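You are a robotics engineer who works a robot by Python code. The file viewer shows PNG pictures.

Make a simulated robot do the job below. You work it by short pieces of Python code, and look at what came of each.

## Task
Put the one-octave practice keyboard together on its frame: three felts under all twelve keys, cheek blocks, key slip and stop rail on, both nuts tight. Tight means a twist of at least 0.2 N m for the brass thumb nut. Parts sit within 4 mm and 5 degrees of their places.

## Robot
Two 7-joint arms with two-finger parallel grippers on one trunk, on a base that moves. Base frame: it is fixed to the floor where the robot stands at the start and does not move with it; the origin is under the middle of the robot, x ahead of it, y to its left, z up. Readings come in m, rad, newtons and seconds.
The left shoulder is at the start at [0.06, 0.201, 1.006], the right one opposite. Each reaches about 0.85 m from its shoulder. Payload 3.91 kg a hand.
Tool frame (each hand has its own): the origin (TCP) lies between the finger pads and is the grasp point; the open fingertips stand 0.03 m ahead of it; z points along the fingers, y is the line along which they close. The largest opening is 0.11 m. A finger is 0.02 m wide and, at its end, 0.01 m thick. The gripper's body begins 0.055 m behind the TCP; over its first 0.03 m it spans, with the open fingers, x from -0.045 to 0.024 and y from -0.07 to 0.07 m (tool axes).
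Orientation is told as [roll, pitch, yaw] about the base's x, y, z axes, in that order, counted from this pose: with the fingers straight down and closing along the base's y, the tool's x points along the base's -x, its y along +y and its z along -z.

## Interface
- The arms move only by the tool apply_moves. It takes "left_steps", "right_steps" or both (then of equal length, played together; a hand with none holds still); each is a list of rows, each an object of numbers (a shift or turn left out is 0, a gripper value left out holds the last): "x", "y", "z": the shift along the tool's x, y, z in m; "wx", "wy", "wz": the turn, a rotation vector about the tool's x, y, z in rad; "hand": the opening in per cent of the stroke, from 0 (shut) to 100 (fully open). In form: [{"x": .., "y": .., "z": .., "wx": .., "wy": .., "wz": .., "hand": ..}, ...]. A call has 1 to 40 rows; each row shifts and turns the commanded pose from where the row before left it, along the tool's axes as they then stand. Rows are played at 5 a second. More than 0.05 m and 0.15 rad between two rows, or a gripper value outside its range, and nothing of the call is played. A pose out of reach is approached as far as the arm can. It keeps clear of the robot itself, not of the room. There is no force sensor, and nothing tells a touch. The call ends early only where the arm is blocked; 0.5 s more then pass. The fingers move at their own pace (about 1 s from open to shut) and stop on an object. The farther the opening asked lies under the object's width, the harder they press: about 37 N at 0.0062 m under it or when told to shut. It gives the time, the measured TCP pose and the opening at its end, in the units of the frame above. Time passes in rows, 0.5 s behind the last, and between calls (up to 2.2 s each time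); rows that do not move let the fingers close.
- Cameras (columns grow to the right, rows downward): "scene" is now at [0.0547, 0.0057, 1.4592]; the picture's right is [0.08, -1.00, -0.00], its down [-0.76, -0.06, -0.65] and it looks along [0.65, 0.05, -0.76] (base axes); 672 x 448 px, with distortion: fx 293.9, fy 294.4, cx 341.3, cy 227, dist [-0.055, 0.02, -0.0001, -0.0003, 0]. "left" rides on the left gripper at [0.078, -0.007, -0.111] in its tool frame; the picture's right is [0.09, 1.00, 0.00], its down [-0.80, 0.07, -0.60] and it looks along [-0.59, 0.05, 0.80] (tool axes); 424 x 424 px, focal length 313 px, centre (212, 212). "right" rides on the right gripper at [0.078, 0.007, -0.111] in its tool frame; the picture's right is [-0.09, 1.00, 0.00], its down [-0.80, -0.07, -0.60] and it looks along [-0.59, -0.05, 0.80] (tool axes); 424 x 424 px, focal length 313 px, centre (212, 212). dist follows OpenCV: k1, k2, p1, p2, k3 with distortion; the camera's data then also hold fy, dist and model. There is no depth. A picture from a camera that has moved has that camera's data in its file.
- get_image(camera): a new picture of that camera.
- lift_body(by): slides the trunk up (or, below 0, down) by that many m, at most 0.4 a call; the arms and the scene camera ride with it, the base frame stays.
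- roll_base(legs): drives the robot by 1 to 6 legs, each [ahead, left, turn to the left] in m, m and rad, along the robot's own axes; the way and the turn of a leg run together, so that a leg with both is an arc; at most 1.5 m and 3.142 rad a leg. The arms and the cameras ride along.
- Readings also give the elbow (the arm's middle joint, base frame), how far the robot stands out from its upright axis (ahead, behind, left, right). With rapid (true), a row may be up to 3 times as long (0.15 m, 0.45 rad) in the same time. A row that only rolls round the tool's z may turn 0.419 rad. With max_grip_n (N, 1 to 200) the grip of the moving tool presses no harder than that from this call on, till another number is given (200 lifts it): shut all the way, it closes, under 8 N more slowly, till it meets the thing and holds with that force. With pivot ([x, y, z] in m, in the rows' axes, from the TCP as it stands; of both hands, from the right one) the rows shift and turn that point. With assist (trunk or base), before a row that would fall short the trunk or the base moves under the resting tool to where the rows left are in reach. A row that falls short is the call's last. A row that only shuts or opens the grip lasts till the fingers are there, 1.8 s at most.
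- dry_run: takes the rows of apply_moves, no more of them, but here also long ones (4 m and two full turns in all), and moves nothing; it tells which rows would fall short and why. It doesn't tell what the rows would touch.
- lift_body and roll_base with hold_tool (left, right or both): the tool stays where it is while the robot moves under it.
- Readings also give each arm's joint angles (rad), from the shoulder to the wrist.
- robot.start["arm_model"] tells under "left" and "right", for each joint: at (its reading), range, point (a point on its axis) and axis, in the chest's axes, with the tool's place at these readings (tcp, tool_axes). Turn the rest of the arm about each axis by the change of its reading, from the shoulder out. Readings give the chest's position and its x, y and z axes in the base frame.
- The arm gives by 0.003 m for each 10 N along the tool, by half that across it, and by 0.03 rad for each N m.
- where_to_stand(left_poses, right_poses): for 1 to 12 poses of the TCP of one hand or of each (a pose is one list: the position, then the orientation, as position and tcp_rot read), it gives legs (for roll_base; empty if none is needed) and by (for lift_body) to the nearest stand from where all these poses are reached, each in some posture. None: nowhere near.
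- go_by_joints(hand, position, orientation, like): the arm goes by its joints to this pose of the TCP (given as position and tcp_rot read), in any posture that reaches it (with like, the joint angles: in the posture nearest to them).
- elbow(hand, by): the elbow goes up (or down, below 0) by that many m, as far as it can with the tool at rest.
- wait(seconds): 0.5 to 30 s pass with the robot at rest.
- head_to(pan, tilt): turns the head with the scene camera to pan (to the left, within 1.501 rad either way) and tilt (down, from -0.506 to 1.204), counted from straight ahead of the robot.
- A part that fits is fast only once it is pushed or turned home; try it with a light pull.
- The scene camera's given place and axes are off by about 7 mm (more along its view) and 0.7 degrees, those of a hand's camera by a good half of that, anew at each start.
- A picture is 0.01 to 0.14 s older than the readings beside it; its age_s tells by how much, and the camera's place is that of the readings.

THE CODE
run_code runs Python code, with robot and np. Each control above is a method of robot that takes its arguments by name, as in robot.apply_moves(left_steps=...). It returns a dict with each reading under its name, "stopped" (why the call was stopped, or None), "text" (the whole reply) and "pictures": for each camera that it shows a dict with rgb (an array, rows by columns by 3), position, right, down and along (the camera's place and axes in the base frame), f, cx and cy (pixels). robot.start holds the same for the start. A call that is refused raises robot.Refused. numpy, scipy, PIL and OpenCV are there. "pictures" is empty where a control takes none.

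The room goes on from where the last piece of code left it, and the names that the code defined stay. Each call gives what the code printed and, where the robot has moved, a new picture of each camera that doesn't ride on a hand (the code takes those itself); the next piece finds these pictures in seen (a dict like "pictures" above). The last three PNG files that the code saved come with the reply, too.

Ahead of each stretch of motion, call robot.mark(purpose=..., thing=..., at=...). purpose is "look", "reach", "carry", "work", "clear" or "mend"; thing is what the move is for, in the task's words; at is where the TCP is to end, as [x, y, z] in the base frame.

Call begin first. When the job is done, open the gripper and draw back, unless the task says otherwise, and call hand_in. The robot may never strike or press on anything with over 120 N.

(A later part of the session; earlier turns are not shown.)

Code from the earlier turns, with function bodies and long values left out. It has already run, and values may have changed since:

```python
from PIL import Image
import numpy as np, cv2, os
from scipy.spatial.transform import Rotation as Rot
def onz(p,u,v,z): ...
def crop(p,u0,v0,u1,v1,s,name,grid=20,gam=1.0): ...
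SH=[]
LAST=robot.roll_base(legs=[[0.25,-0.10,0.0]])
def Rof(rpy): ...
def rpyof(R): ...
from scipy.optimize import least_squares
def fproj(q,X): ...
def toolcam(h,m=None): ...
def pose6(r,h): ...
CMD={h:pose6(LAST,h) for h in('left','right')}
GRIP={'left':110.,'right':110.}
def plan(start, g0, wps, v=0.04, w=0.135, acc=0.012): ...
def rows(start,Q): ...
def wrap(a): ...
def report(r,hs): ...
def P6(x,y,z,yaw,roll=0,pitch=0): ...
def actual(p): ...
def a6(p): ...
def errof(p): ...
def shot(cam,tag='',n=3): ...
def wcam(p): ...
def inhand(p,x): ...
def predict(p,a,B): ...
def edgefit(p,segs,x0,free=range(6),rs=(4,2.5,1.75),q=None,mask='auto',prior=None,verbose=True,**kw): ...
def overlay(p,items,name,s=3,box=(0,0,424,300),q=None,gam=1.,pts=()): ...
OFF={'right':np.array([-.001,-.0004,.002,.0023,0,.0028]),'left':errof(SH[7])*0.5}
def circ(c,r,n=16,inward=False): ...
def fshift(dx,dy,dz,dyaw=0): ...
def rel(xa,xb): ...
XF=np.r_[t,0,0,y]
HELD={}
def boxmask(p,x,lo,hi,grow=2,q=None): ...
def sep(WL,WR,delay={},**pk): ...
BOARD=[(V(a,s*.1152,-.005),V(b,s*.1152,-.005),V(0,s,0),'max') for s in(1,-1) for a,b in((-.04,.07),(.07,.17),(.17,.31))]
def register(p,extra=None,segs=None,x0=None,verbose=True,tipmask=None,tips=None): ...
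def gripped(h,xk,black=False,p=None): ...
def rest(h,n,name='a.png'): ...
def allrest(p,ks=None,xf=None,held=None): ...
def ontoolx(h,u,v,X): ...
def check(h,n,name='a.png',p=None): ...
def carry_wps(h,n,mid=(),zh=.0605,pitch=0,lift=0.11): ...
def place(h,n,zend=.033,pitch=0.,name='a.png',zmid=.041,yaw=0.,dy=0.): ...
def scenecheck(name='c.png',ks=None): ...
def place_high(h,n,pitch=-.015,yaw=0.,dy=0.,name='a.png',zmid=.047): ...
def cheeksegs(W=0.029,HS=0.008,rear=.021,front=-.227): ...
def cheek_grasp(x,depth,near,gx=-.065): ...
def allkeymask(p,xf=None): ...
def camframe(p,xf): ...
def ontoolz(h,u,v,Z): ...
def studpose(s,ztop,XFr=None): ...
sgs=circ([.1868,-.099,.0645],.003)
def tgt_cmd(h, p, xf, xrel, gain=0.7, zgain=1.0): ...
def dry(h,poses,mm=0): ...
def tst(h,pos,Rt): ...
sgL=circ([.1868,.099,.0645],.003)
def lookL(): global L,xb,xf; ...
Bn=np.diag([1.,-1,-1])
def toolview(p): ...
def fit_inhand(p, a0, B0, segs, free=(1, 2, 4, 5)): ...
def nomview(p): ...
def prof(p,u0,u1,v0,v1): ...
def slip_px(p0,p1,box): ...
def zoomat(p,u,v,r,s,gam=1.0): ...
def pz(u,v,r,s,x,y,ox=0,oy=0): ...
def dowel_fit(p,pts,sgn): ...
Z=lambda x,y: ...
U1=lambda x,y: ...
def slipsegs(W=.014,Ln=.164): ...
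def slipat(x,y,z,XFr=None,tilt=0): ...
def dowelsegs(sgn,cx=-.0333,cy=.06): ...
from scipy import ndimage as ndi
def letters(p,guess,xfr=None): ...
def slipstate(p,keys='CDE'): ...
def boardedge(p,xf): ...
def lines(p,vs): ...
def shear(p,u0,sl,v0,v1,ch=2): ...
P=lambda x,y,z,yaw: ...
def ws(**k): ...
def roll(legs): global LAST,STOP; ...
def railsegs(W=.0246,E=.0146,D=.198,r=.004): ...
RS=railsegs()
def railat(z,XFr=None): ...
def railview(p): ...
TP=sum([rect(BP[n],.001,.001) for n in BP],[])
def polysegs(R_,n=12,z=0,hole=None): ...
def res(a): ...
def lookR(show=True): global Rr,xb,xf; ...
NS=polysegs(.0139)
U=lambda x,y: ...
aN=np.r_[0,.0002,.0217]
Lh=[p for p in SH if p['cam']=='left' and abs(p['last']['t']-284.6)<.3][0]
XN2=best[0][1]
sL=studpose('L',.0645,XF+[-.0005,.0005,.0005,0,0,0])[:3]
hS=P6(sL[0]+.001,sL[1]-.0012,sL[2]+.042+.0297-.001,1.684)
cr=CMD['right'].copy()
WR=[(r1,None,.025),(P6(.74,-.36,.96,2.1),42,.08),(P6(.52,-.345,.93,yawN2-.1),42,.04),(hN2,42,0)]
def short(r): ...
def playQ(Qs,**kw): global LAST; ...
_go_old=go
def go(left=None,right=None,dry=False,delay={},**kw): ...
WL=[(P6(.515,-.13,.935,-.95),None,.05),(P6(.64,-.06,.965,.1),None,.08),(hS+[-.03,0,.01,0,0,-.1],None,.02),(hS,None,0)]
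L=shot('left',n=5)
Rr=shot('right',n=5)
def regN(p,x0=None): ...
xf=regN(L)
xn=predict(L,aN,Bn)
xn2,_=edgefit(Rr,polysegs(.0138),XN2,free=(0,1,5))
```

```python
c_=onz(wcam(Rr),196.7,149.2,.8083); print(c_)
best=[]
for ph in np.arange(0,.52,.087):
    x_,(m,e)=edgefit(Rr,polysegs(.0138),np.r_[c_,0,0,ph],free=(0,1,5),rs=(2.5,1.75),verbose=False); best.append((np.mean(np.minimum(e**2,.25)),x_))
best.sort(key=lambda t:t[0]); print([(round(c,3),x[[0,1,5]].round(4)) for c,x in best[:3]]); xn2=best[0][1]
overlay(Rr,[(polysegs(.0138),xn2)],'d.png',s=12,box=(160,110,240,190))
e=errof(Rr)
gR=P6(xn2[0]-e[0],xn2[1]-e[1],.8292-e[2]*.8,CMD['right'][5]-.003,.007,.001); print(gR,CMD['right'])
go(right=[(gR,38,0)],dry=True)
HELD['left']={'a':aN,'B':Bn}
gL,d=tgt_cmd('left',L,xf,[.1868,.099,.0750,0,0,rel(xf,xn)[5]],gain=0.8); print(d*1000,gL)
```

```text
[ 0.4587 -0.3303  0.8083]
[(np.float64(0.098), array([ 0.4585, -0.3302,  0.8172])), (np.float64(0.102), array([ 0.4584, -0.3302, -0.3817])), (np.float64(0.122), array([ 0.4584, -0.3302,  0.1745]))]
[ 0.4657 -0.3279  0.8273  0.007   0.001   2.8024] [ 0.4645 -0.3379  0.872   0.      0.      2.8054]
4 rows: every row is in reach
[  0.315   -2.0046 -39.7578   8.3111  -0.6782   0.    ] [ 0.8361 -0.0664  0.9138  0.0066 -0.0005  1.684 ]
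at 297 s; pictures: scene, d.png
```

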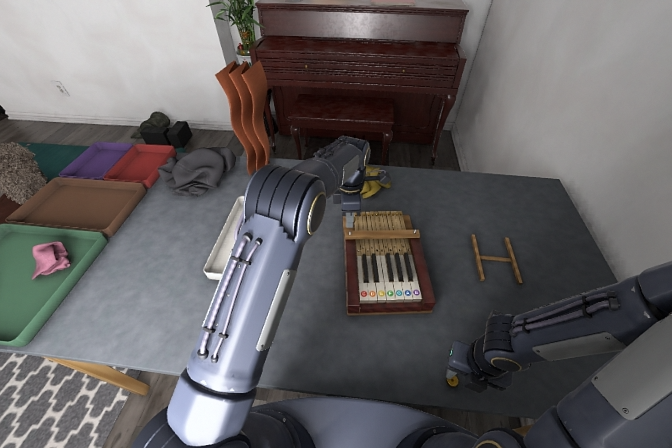

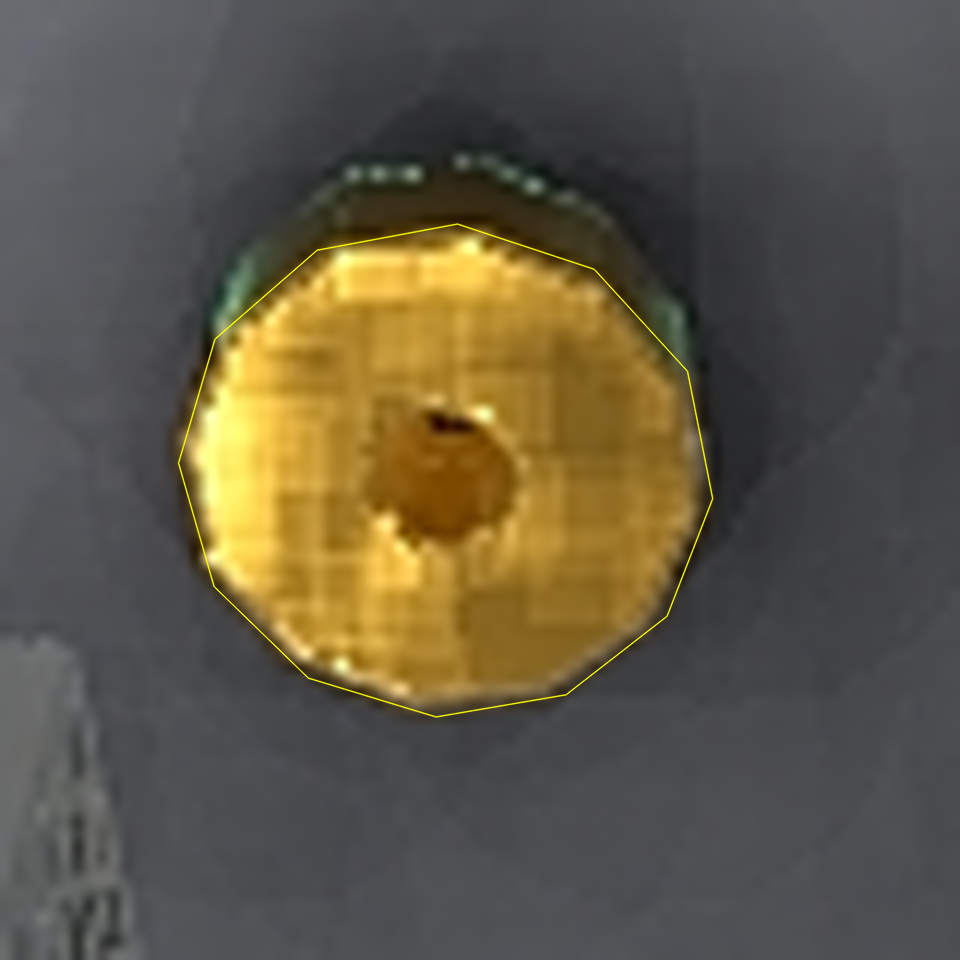

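```python
gR[2]=.8287; gR[5]=2.779
gR1=gR.copy(); gR1[2]+=.022
gL1=gL.copy(); gL1[2]+=.02
go(left=[(gL1,None,.01),(gL,None,0)],right=[(gR1,38,.01),(gR,38,0)],v=.015,acc=.004)
def lookN(h,sd,box=(150,20,330,230)):
    p=shot(h,n=5); xf=regN(p); xn=predict(p,HELD[h]['a'],Bn); r=rel(xf,xn)-[.1868,sd*.099,0,0,0,0]
    tz=rel(xf,a6(p)); print(h,'frame',((xf-XF)*1000).round(1),'nut',(r[:3]*1000).round(2),'tilt',(tz[3:5]*1000).round(1),'track',(errof(p)*1000).round(1))
    overlay(p,[(sgL+sgs+TP,xf),(RS,railat(.052,xf)),(NS,xn)],h[0]+'.png',s=6,box=box,gam=.8)
    return p,xf,r
L,xf,r=lookN('left',1,(150,20,370,230))
Rr=shot('right',n=5)
best=[]
for ph in np.arange(0,.52,.087):
    x_,(m,e)=edgefit(Rr,polysegs(.0138),np.r_[xn2[:3],0,0,ph],free=(0,1,5),rs=(5,3,1.75),verbose=False); best.append((np.mean(np.minimum(e**2,.25)),x_))
best.sort(key=lambda t:t[0]); print([(round(c,3),x[[0,1,5]].round(4)) for c,x in best[:3]]); xn2=best[0][1]
print(inhand(Rr,xn2)[0]*1000,errof(Rr)*1000)
overlay(Rr,[(polysegs(.0138),xn2)],'d.png',s=8,box=(140,130,280,240))
```

```text
left t 299.0 at [ 0.8359 -0.0636  0.9142  0.003   0.002   1.69  ] err mm/mrad [-0.2  2.8  0.4 -3.6  2.5  6. ] grip 0.0242 J [-0.426, 1.25, -0.394, 0.878, 0.042, 1.138, 1.95] chest z 1.1061
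right t 299.0 at [ 0.4627 -0.3292  0.83   -0.001  -0.005   2.792 ] err mm/mrad [-3.  -1.3  1.3 -8.  -6.  13. ] grip 0.0379 J [0.342, 0.724, 0.117, 2.496, -1.934, 0.443, -1.101] chest z 1.1061
reg n 45 tips 3 med 0.15 tip rms 0.07 sd [0.09 0.12 0.32 0.86]
left frame [-0.7  1.2  0.1  0.   0.  -2. ] nut [ 0.46  0.07 74.91] tilt [2.1 1.4] track [-0.5  3.4  0.8 -4.6  1.9  5.3]
[(np.float64(0.125), array([ 0.4591, -0.33  ,  0.2989])), (np.float64(0.166), array([ 0.4589, -0.33  , -0.1838])), (np.float64(0.166), array([ 0.4589, -0.33  , -0.168 ]))]
[-1.9621  1.6043 22.2507] [-4.1325 -1.3662  1.8442 -8.4038 -5.3258 12.9251]
at 299 s; pictures: scene, l.png, d.png
```

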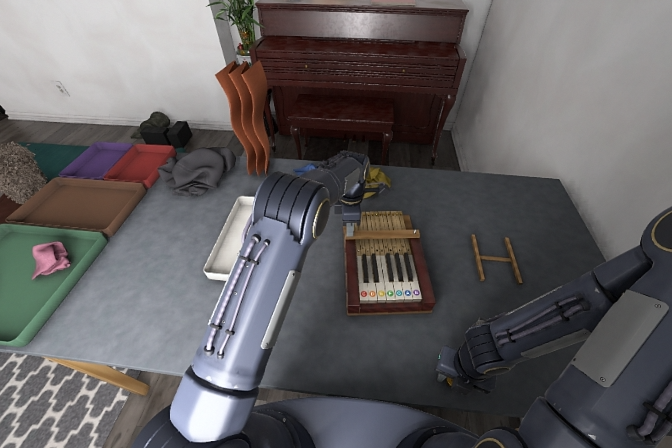

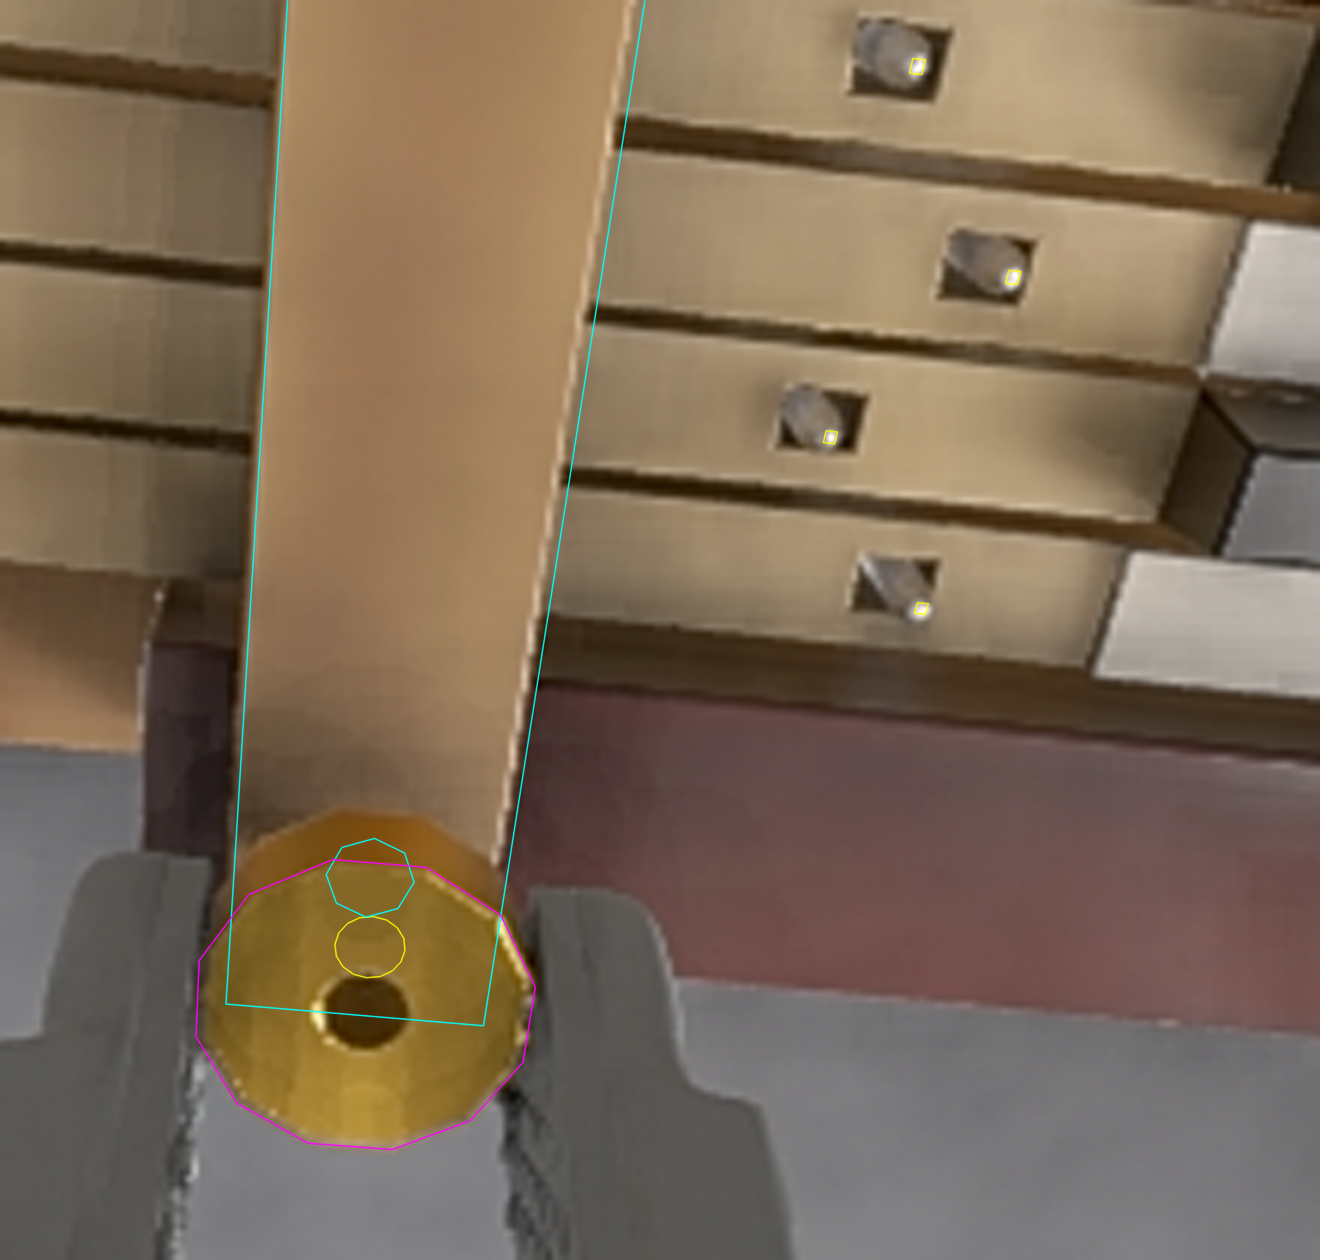

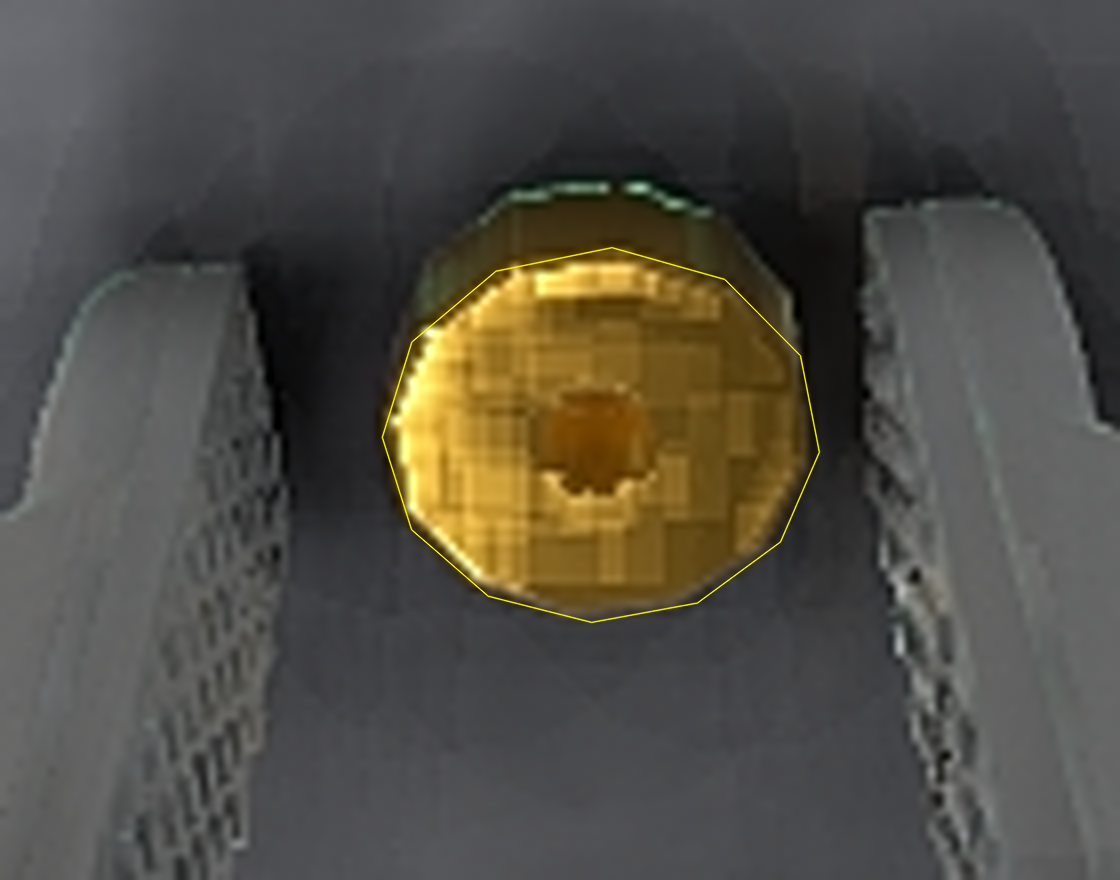

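```python
Lopen=[p for p in SH if p['cam']=='left' and abs(p['last']['t']-287.6)<.3][0]
Rh=[p for p in SH if p['cam']=='right' and abs(p['last']['t']-297.3)<.3][0]
def nutsil(p,c0,ph,R_=.0139,H=.008,name=None):
    q=wcam(p); im=p['rgb'].astype(float); ye=(im[:,:,0]+im[:,:,1])/2-im[:,:,2]; ye=ye/(im.mean(2)+20)
    uv=fproj(q,np.array(c0))[0]; uu_,vv_=np.meshgrid(np.arange(424),np.arange(424)); win=(np.hypot(uu_-uv[0],vv_-uv[1]+3)<40)
    bg=np.median(ye[win&(np.hypot(uu_-uv[0],vv_-uv[1]+3)>36)]); 
    pts=[]
    for a_ in np.arange(0,2*np.pi,np.pi/36):
        rr=np.arange(10,38,.1); pr=ndi.map_coordinates(ye,[uv[1]-3+rr*np.sin(a_),uv[0]+rr*np.cos(a_)],order=1)
        k=np.nonzero(pr>bg+.12)[0].max(); lv=(pr[max(k-30,0):k].max()+bg)/2; k=np.nonzero(pr>lv)[0].max(); pts.append((uv[0]+rr[k]*np.cos(a_),uv[1]-3+rr[k]*np.sin(a_)))
    pts=np.array(pts)
    def res(a):
        an=a[3]+(np.arange(12)+.5)*np.pi/6; P_=np.vstack([np.c_[a[0]+R_*np.cos(an),a[1]+R_*np.sin(an),np.full(12,a[2]-dz)] for dz in(0,H)])
        hull=cv2.convexHull((fproj(q,P_)*100).astype(np.float32)); return np.array([cv2.pointPolygonTest(hull,(float(u*100),float(v*100)),True)/100 for u,v in pts])
    s=least_squares(res,np.r_[c0,ph],x_scale=[.001,.001,.001,.05],diff_step=[2e-4,2e-4,2e-4,.02],loss='soft_l1',f_scale=.3)
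    print(p['cam'],p['last']['t'],s.x.round(4),'rms',np.sqrt((s.fun**2).mean()).round(2),'in hand',(inhand(p,np.r_[s.x[:3],0,0,0])[0]*1000).round(1)); return s.x
nutsil(Lopen,[.4674,-.2583,.8085],.245); nutsil(Lh,[.4667,-.2577,.8085],.245)
nutsil(Rr,[.459,-.33,.8083],.16); nutsil(Rh,[.4587,-.3303,.8083],.16)
Image.fromarray(np.hstack([zoomat(Lopen,211,186,40,8,.6),zoomat(Rr,214,182,40,8,.8)])).save('c.png')
```

```text
left 287.6 [ 0.467  -0.2575  0.8104  0.2262] rms 0.77 in hand [ 0.2 -0.3 19.7]
left 284.6 [ 0.4672 -0.2592  0.8062  0.2435] rms 0.58 in hand [ 1.   3.4 61.5]
right 299.0 [ 0.4584 -0.3295  0.8064  0.2278] rms 0.62 in hand [-2.8  1.4 24.2]
right 297.3 [ 0.4572 -0.329   0.8048  0.2373] rms 0.7 in hand [-3.6 -9.8 69.6]
at 299 s; pictures: c.png
```

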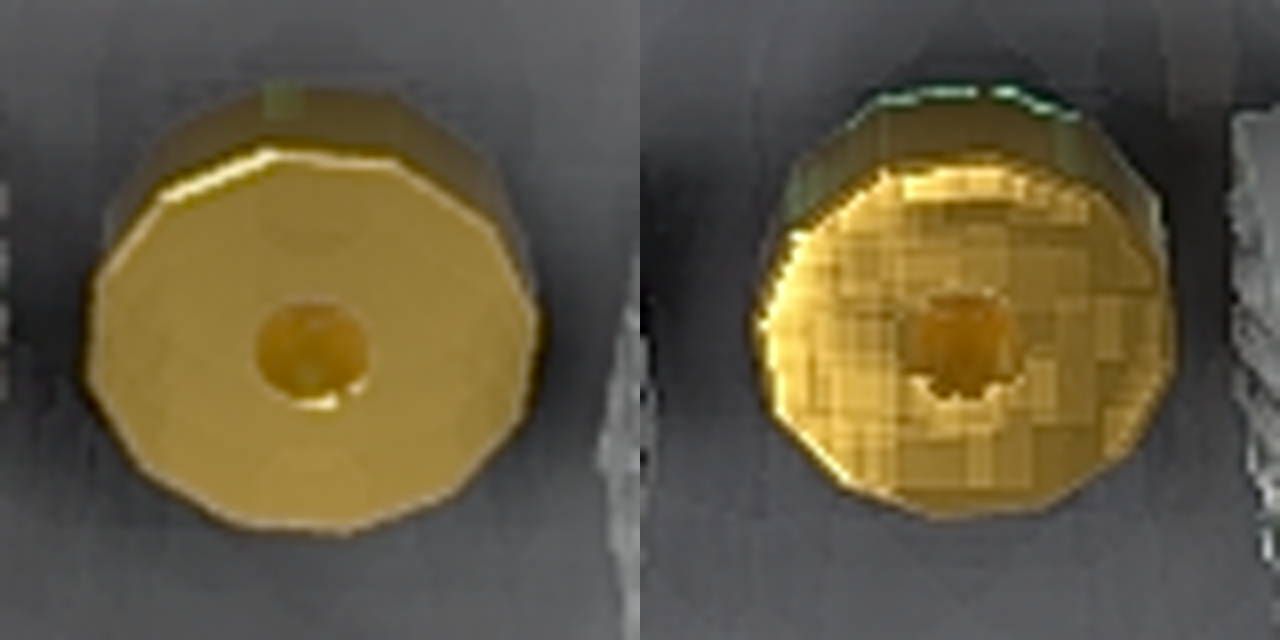

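```python
t,R=actual(Rr); gR=CMD['right'].copy(); gR[:3]+=R@np.r_[-.0025,.0016,0]+[0,0,-.003]
gL=CMD['left']+fshift(-.0004,0,-.0045)
QL=plan(CMD['left'],0,[(gL,None,0)],v=.0012,acc=.001); QR=plan(CMD['right'],38,[(gR,None,0)],v=.002,acc=.0015)
playQ({'left':QL,'right':QR})
L,xf,r=lookN('left',1,(150,20,370,230))
Rr=shot('right',n=5); x_=nutsil(Rr,[.459,-.33,.8083],.2); print(errof(Rr)*1000)
crop(Rr,140,130,280,240,8,'d.png')
```

```text
left t 300.3 at [ 0.8355 -0.0645  0.9108 -0.002  -0.001   1.689 ] err mm/mrad [-0.2  1.9  1.5 -8.6 -0.5  5. ] grip 0.0242 J [-0.426, 1.251, -0.396, 0.883, 0.042, 1.129, 1.951] chest z 1.1062
right t 300.3 at [ 0.46   -0.3287  0.8303  0.      0.      2.793 ] err mm/mrad [-2.8 -0.2  4.6 -7.  -1.  14. ] grip 0.0378 J [0.354, 0.73, 0.126, 2.505, -1.967, 0.459, -1.073] chest z 1.1062
reg n 46 tips 3 med 0.15 tip rms 0.13 sd [0.09 0.12 0.32 0.88]
left frame [-0.7  0.5 -0.7  0.   0.  -3.2] nut [ 0.08  0.02 72.25] tilt [-2.1  0.4] track [-0.4  2.4  1.8 -8.8  1.   5.4]
right 300.3 [ 0.4579 -0.3282  0.8076  0.2322] rms 0.49 in hand [-1.1 -0.2 23.1]
[-3.8565 -0.2574  4.9231 -7.7147 -2.05   13.2646]
at 300 s; pictures: scene, l.png, d.png
```

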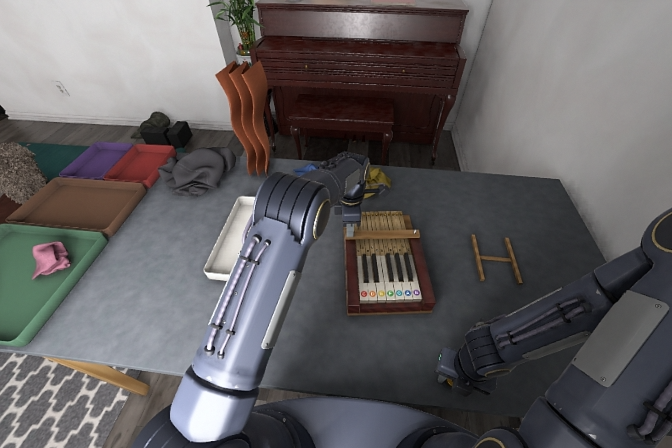

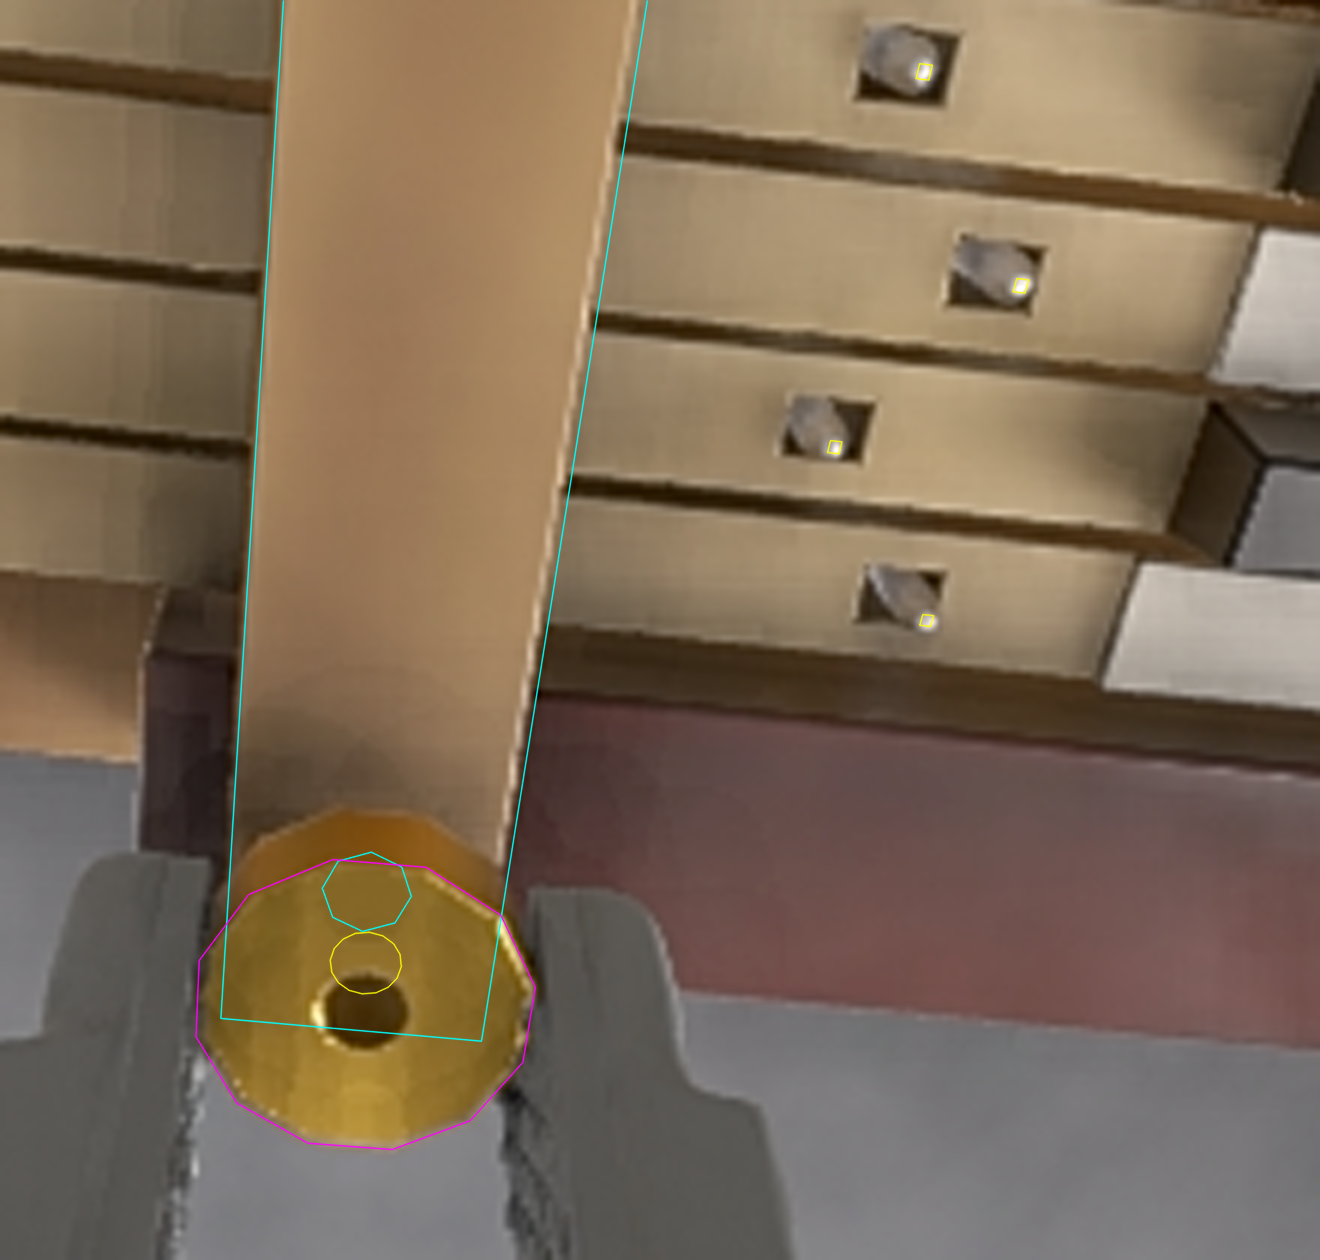

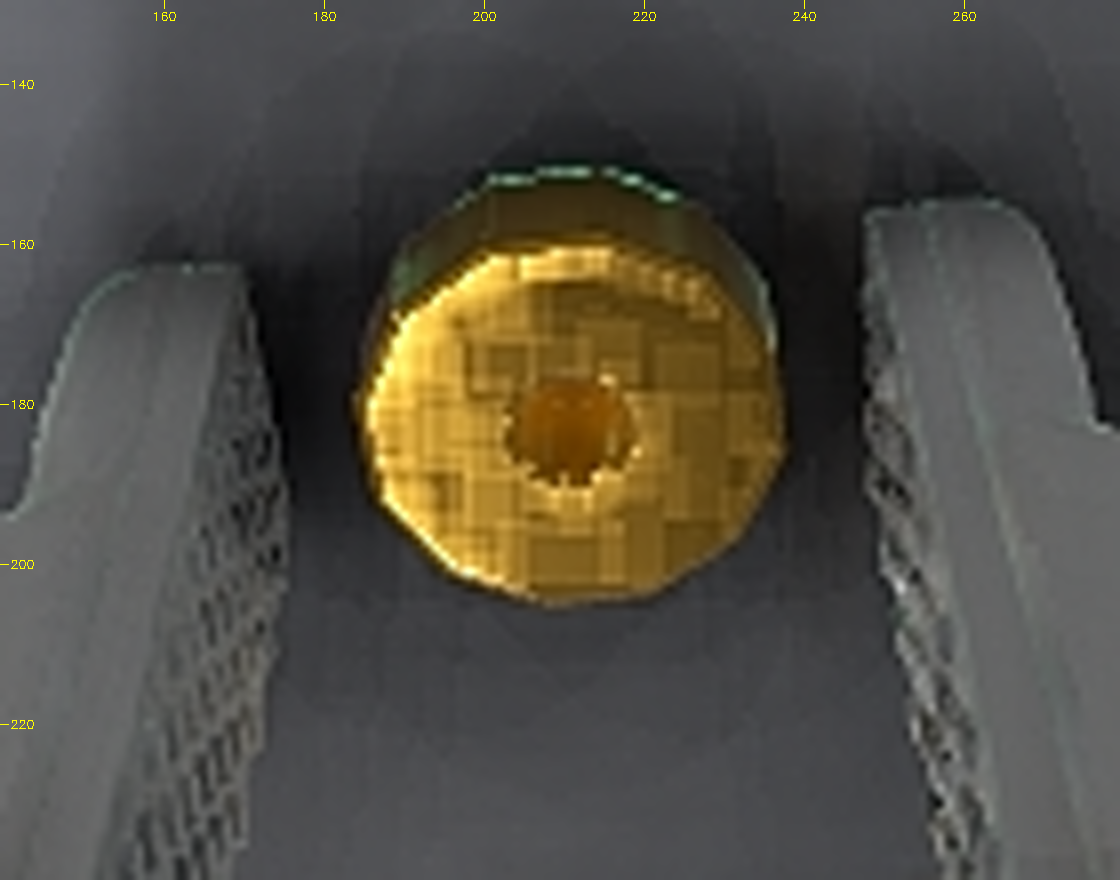

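```python
t,R=actual(Rr); gR=CMD['right'].copy(); gR[:3]+=R@np.r_[-.0005,0,0]+[0,0,.0032]
gL=CMD['left']+fshift(0,0,-.003)
QL=plan(CMD['left'],0,[(gL,None,0)],v=.0012,acc=.001); QR=np.array([np.r_[gR,38],np.r_[gR,38],np.r_[gR,0],np.r_[gR,0],np.r_[gR,0]])
playQ({'left':QL,'right':QR})
L,xf,r=lookN('left',1,(150,20,370,230))
Rr=shot('right',n=5); print(errof(Rr)*1000)
crop(Rr,140,130,280,240,8,'d.png')
```

```text
left t 301.4 at [ 0.8356 -0.0645  0.9107  0.     -0.001   1.689 ] err mm/mrad [-0.1  1.9  4.4 -6.6 -0.5  5. ] grip 0.0242 J [-0.422, 1.257, -0.394, 0.873, 0.042, 1.136, 1.948] chest z 1.1049
right t 301.4 at [ 0.4569 -0.3291  0.83   -0.001  -0.004   2.784 ] err mm/mrad [-5.4 -0.7  1.1 -8.  -5.   5. ] grip 0.0244 J [0.351, 0.724, 0.124, 2.506, -1.953, 0.452, -1.077] chest z 1.1049
reg n 46 tips 3 med 0.14 tip rms 0.07 sd [0.09 0.12 0.31 0.85]
left frame [-0.6  0.4 -0.5  0.   0.  -2.9] nut [ 0.13  0.01 72.  ] tilt [0.  0.7] track [-0.3  2.3  4.8 -6.6  1.2  5.1]
[-5.4105 -0.6622  2.2664 -8.957  -4.5433  4.3228]
at 301 s; pictures: scene, l.png, d.png
```

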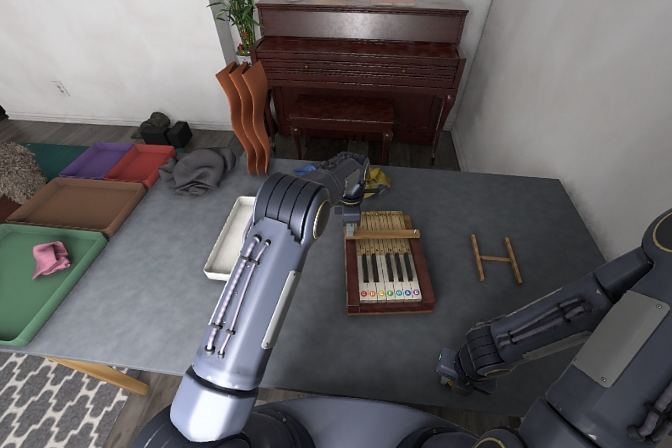

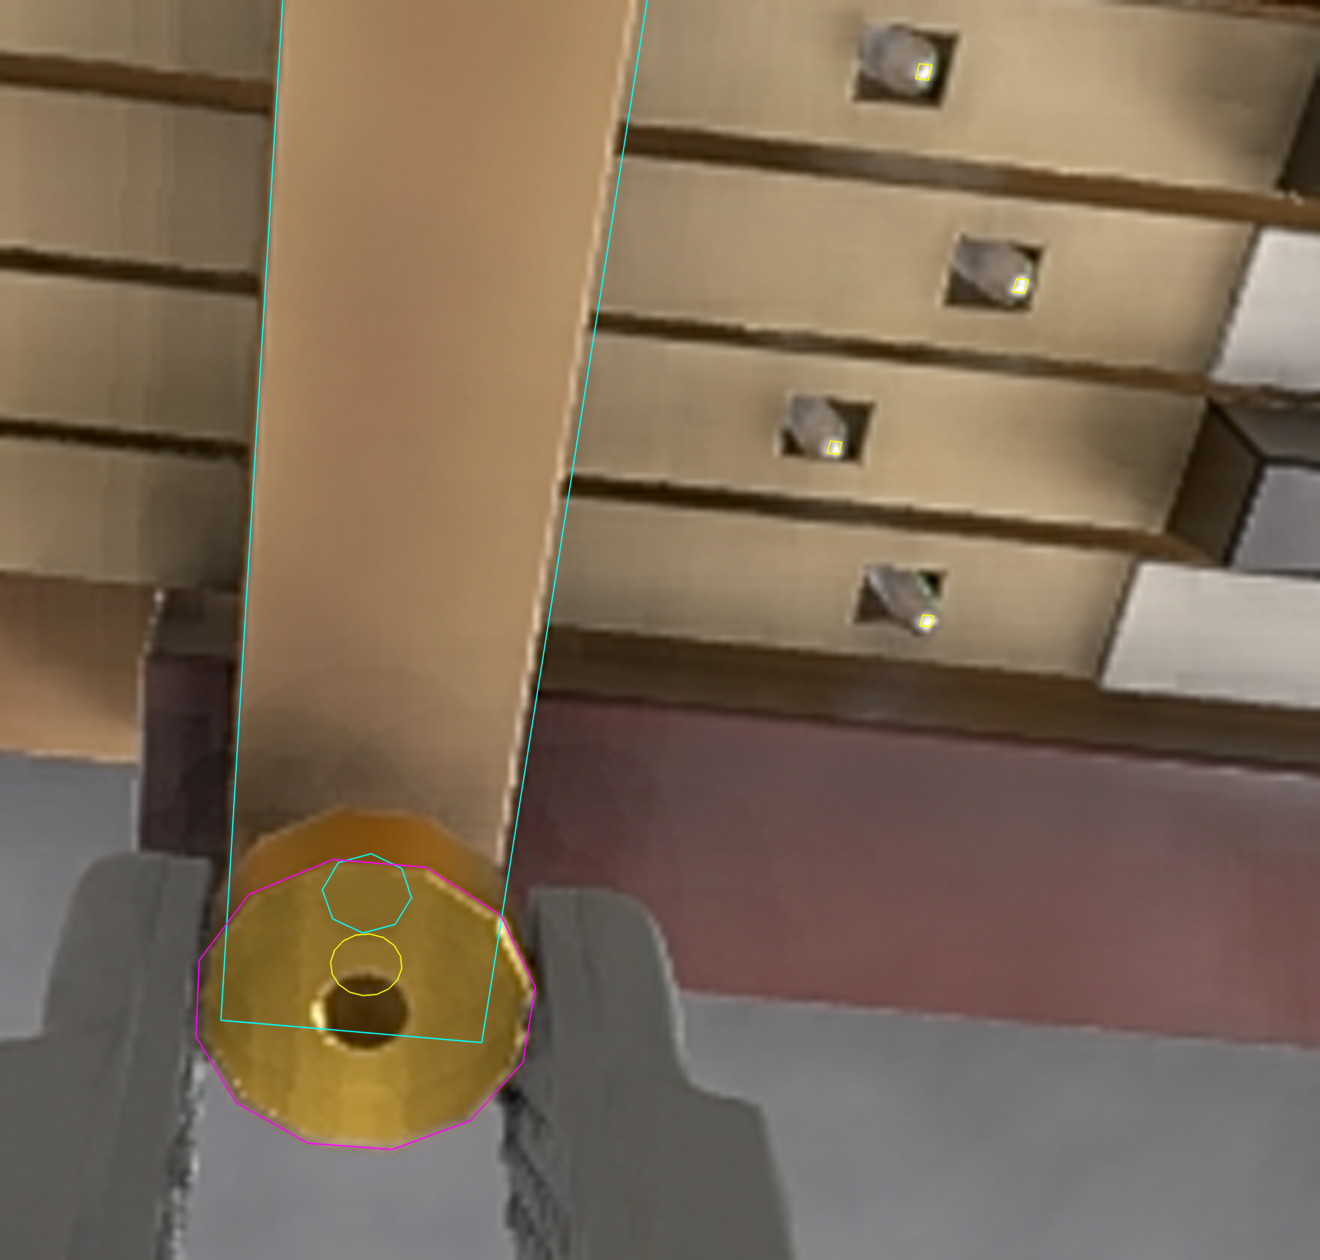

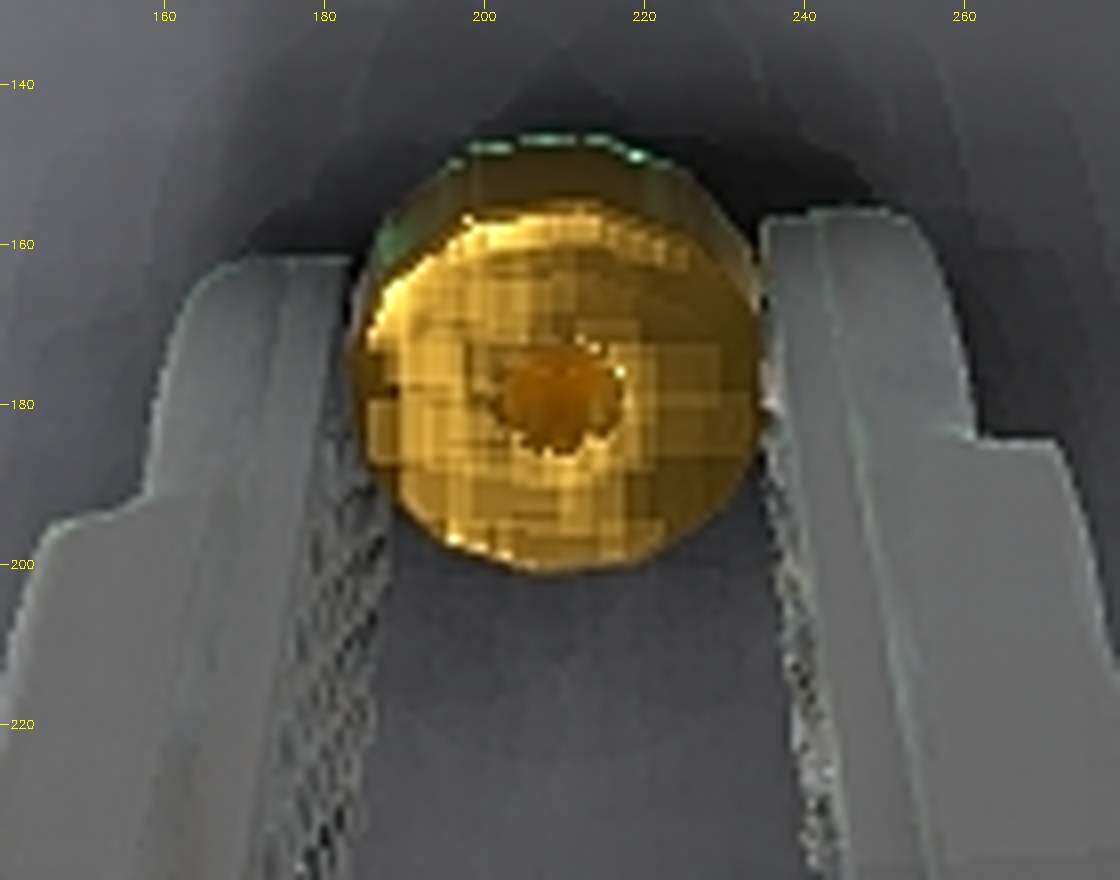

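```python
def rollQ(h,dyaw,g,step=.40,ramp=(.15,.3)):
    # rows that only roll about the tool's z
    n=1
    while True:
        st=np.full(n,step)
        for i,r_ in enumerate(ramp):
            if i<n: st[i]=min(st[i],r_); st[n-1-i]=min(st[n-1-i],r_)
        if st.sum()>=abs(dyaw): break
        n+=1
    st=st*abs(dyaw)/st.sum()
    return [dict(wz=float(-np.sign(dyaw)*s_),hand=float(g/1.1)) for s_ in st]
def applyrows(h,rws,**kw):
    global LAST
    LAST=robot.apply_moves(**{h+'_steps':rws},**kw); t=CMD[h][:3].copy(); R=Rof(CMD[h][3:6]); yaw=CMD[h][5]
    for r_ in rws:
        t=t+R@[r_.get('x',0),r_.get('y',0),r_.get('z',0)]; R=R@Rot.from_rotvec([r_.get('wx',0),r_.get('wy',0),r_.get('wz',0)]).as_matrix(); e=rpyof(R); yaw+=wrap(e[2]-yaw)
        if 'hand' in r_: GRIP[h]=r_['hand']*1.1
    CMD[h]=np.r_[t,e[0],e[1],yaw]
    if short(LAST): print('SHORT',LAST['text'])
    report(LAST,[h]); return LAST
rw=rollQ('left',-4.712,0,step=.3,ramp=(.1,.15,.2))
print(len(rw),robot.dry_run(left_steps=rw)['text'])
robot.mark(purpose='work',thing='first brass thumb nut',at=[0.8356,-0.0645,0.909])
applyrows('left',rw)
L,xf,r=lookN('left',1,(150,20,370,230))
crop(L,0,0,424,300,3,'c.png',gam=.8)
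```

```text
19 every row is in reach
left t 305.6 at [ 0.8358 -0.0645  0.9122  0.006   0.002  -3.02  ] err mm/mrad [0.1 1.9 5.9 6.5 8.6 8. ] grip 0.0242 J [-0.099, 1.26, 0.417, 0.876, -0.778, 1.25, -2.428] chest z 1.1063
reg n 24 tips 6 med 0.19 tip rms 0.24 sd [0.13 0.28 0.2  1.15]
left frame [-2.7 -0.7  0.3  0.   0.  -2.7] nut [ 3.08  0.04 72.69] tilt [5.  1.5] track [0.2 1.9 6.2 5.5 8.2 7.5]
at 306 s; pictures: scene, l.png, c.png
```

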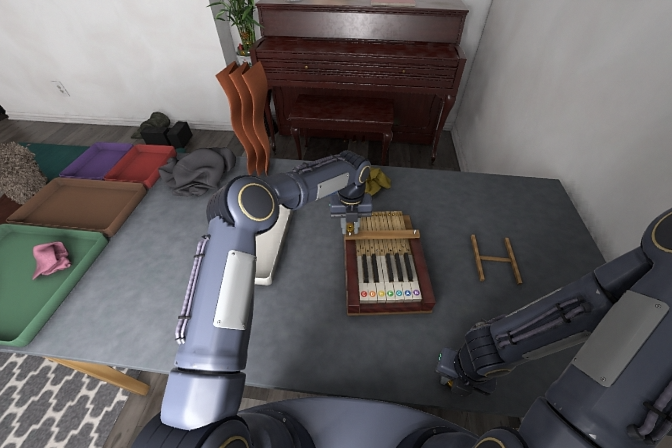

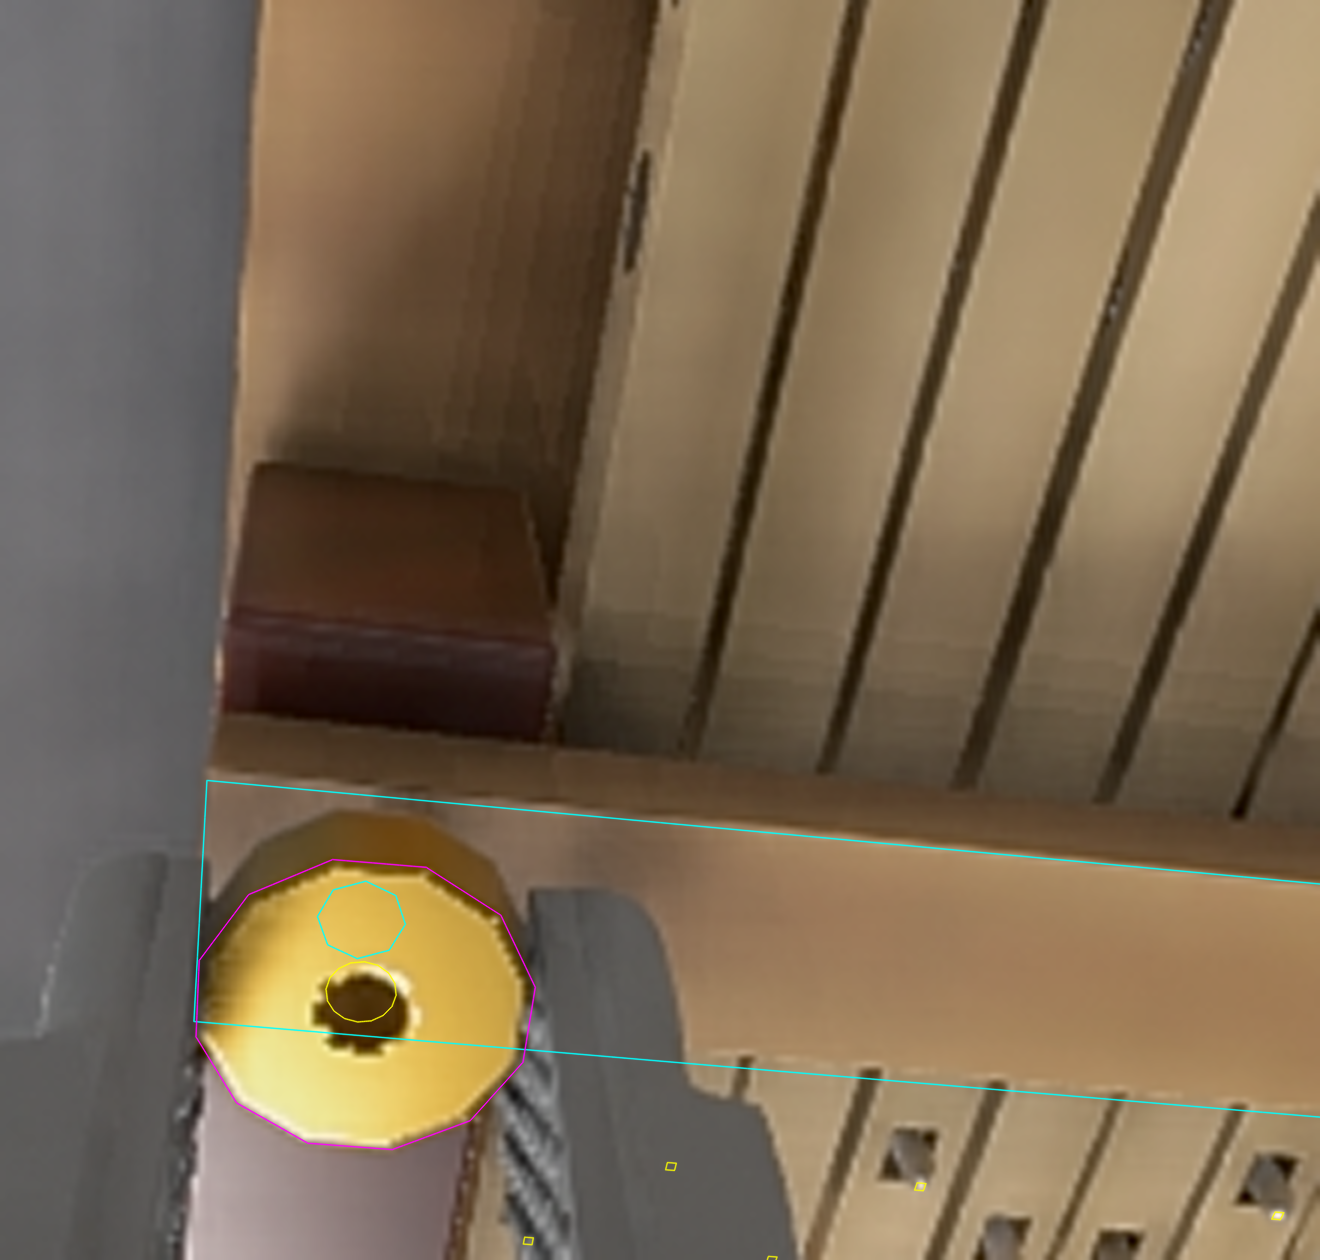

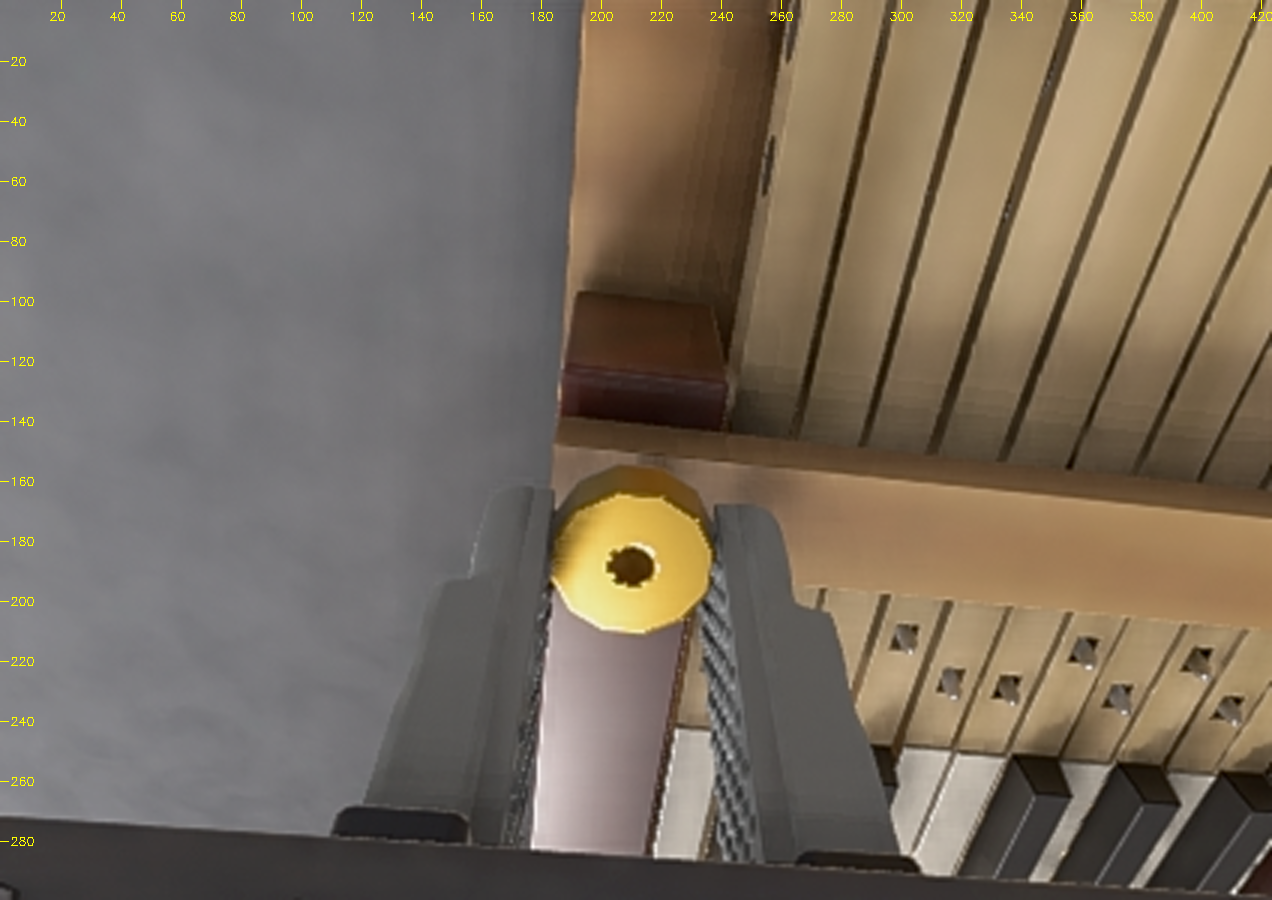

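```python
robot.mark(purpose='work',thing='first brass thumb nut',at=[0.8356,-0.0645,0.914])
Lturn=L
go(left=[(CMD['left']+[0,0,.008,0,0,0],None,0)],v=.003,acc=.002)
L,xf,r=lookN('left',1,(150,70,370,280))
```

```text
left t 306.6 at [ 0.8344 -0.0635  0.9149  0.001  -0.005  -3.022 ] err mm/mrad [-1.3  2.9  0.6  1.5  1.6  6. ] grip 0.0242 J [-0.099, 1.251, 0.417, 0.883, -0.775, 1.257, -2.426] chest z 1.1076
reg n 24 tips 6 med 0.12 tip rms 0.15 sd [0.12 0.27 0.18 1.12]
left frame [-1.1  0.4  0.5  0.   0.  -0.8] nut [ 0.18  0.4  74.22] tilt [ 0.7 -3.7] track [-1.2  3.3 -0.1  1.2  3.   6.8]
at 307 s; pictures: scene, l.png
```

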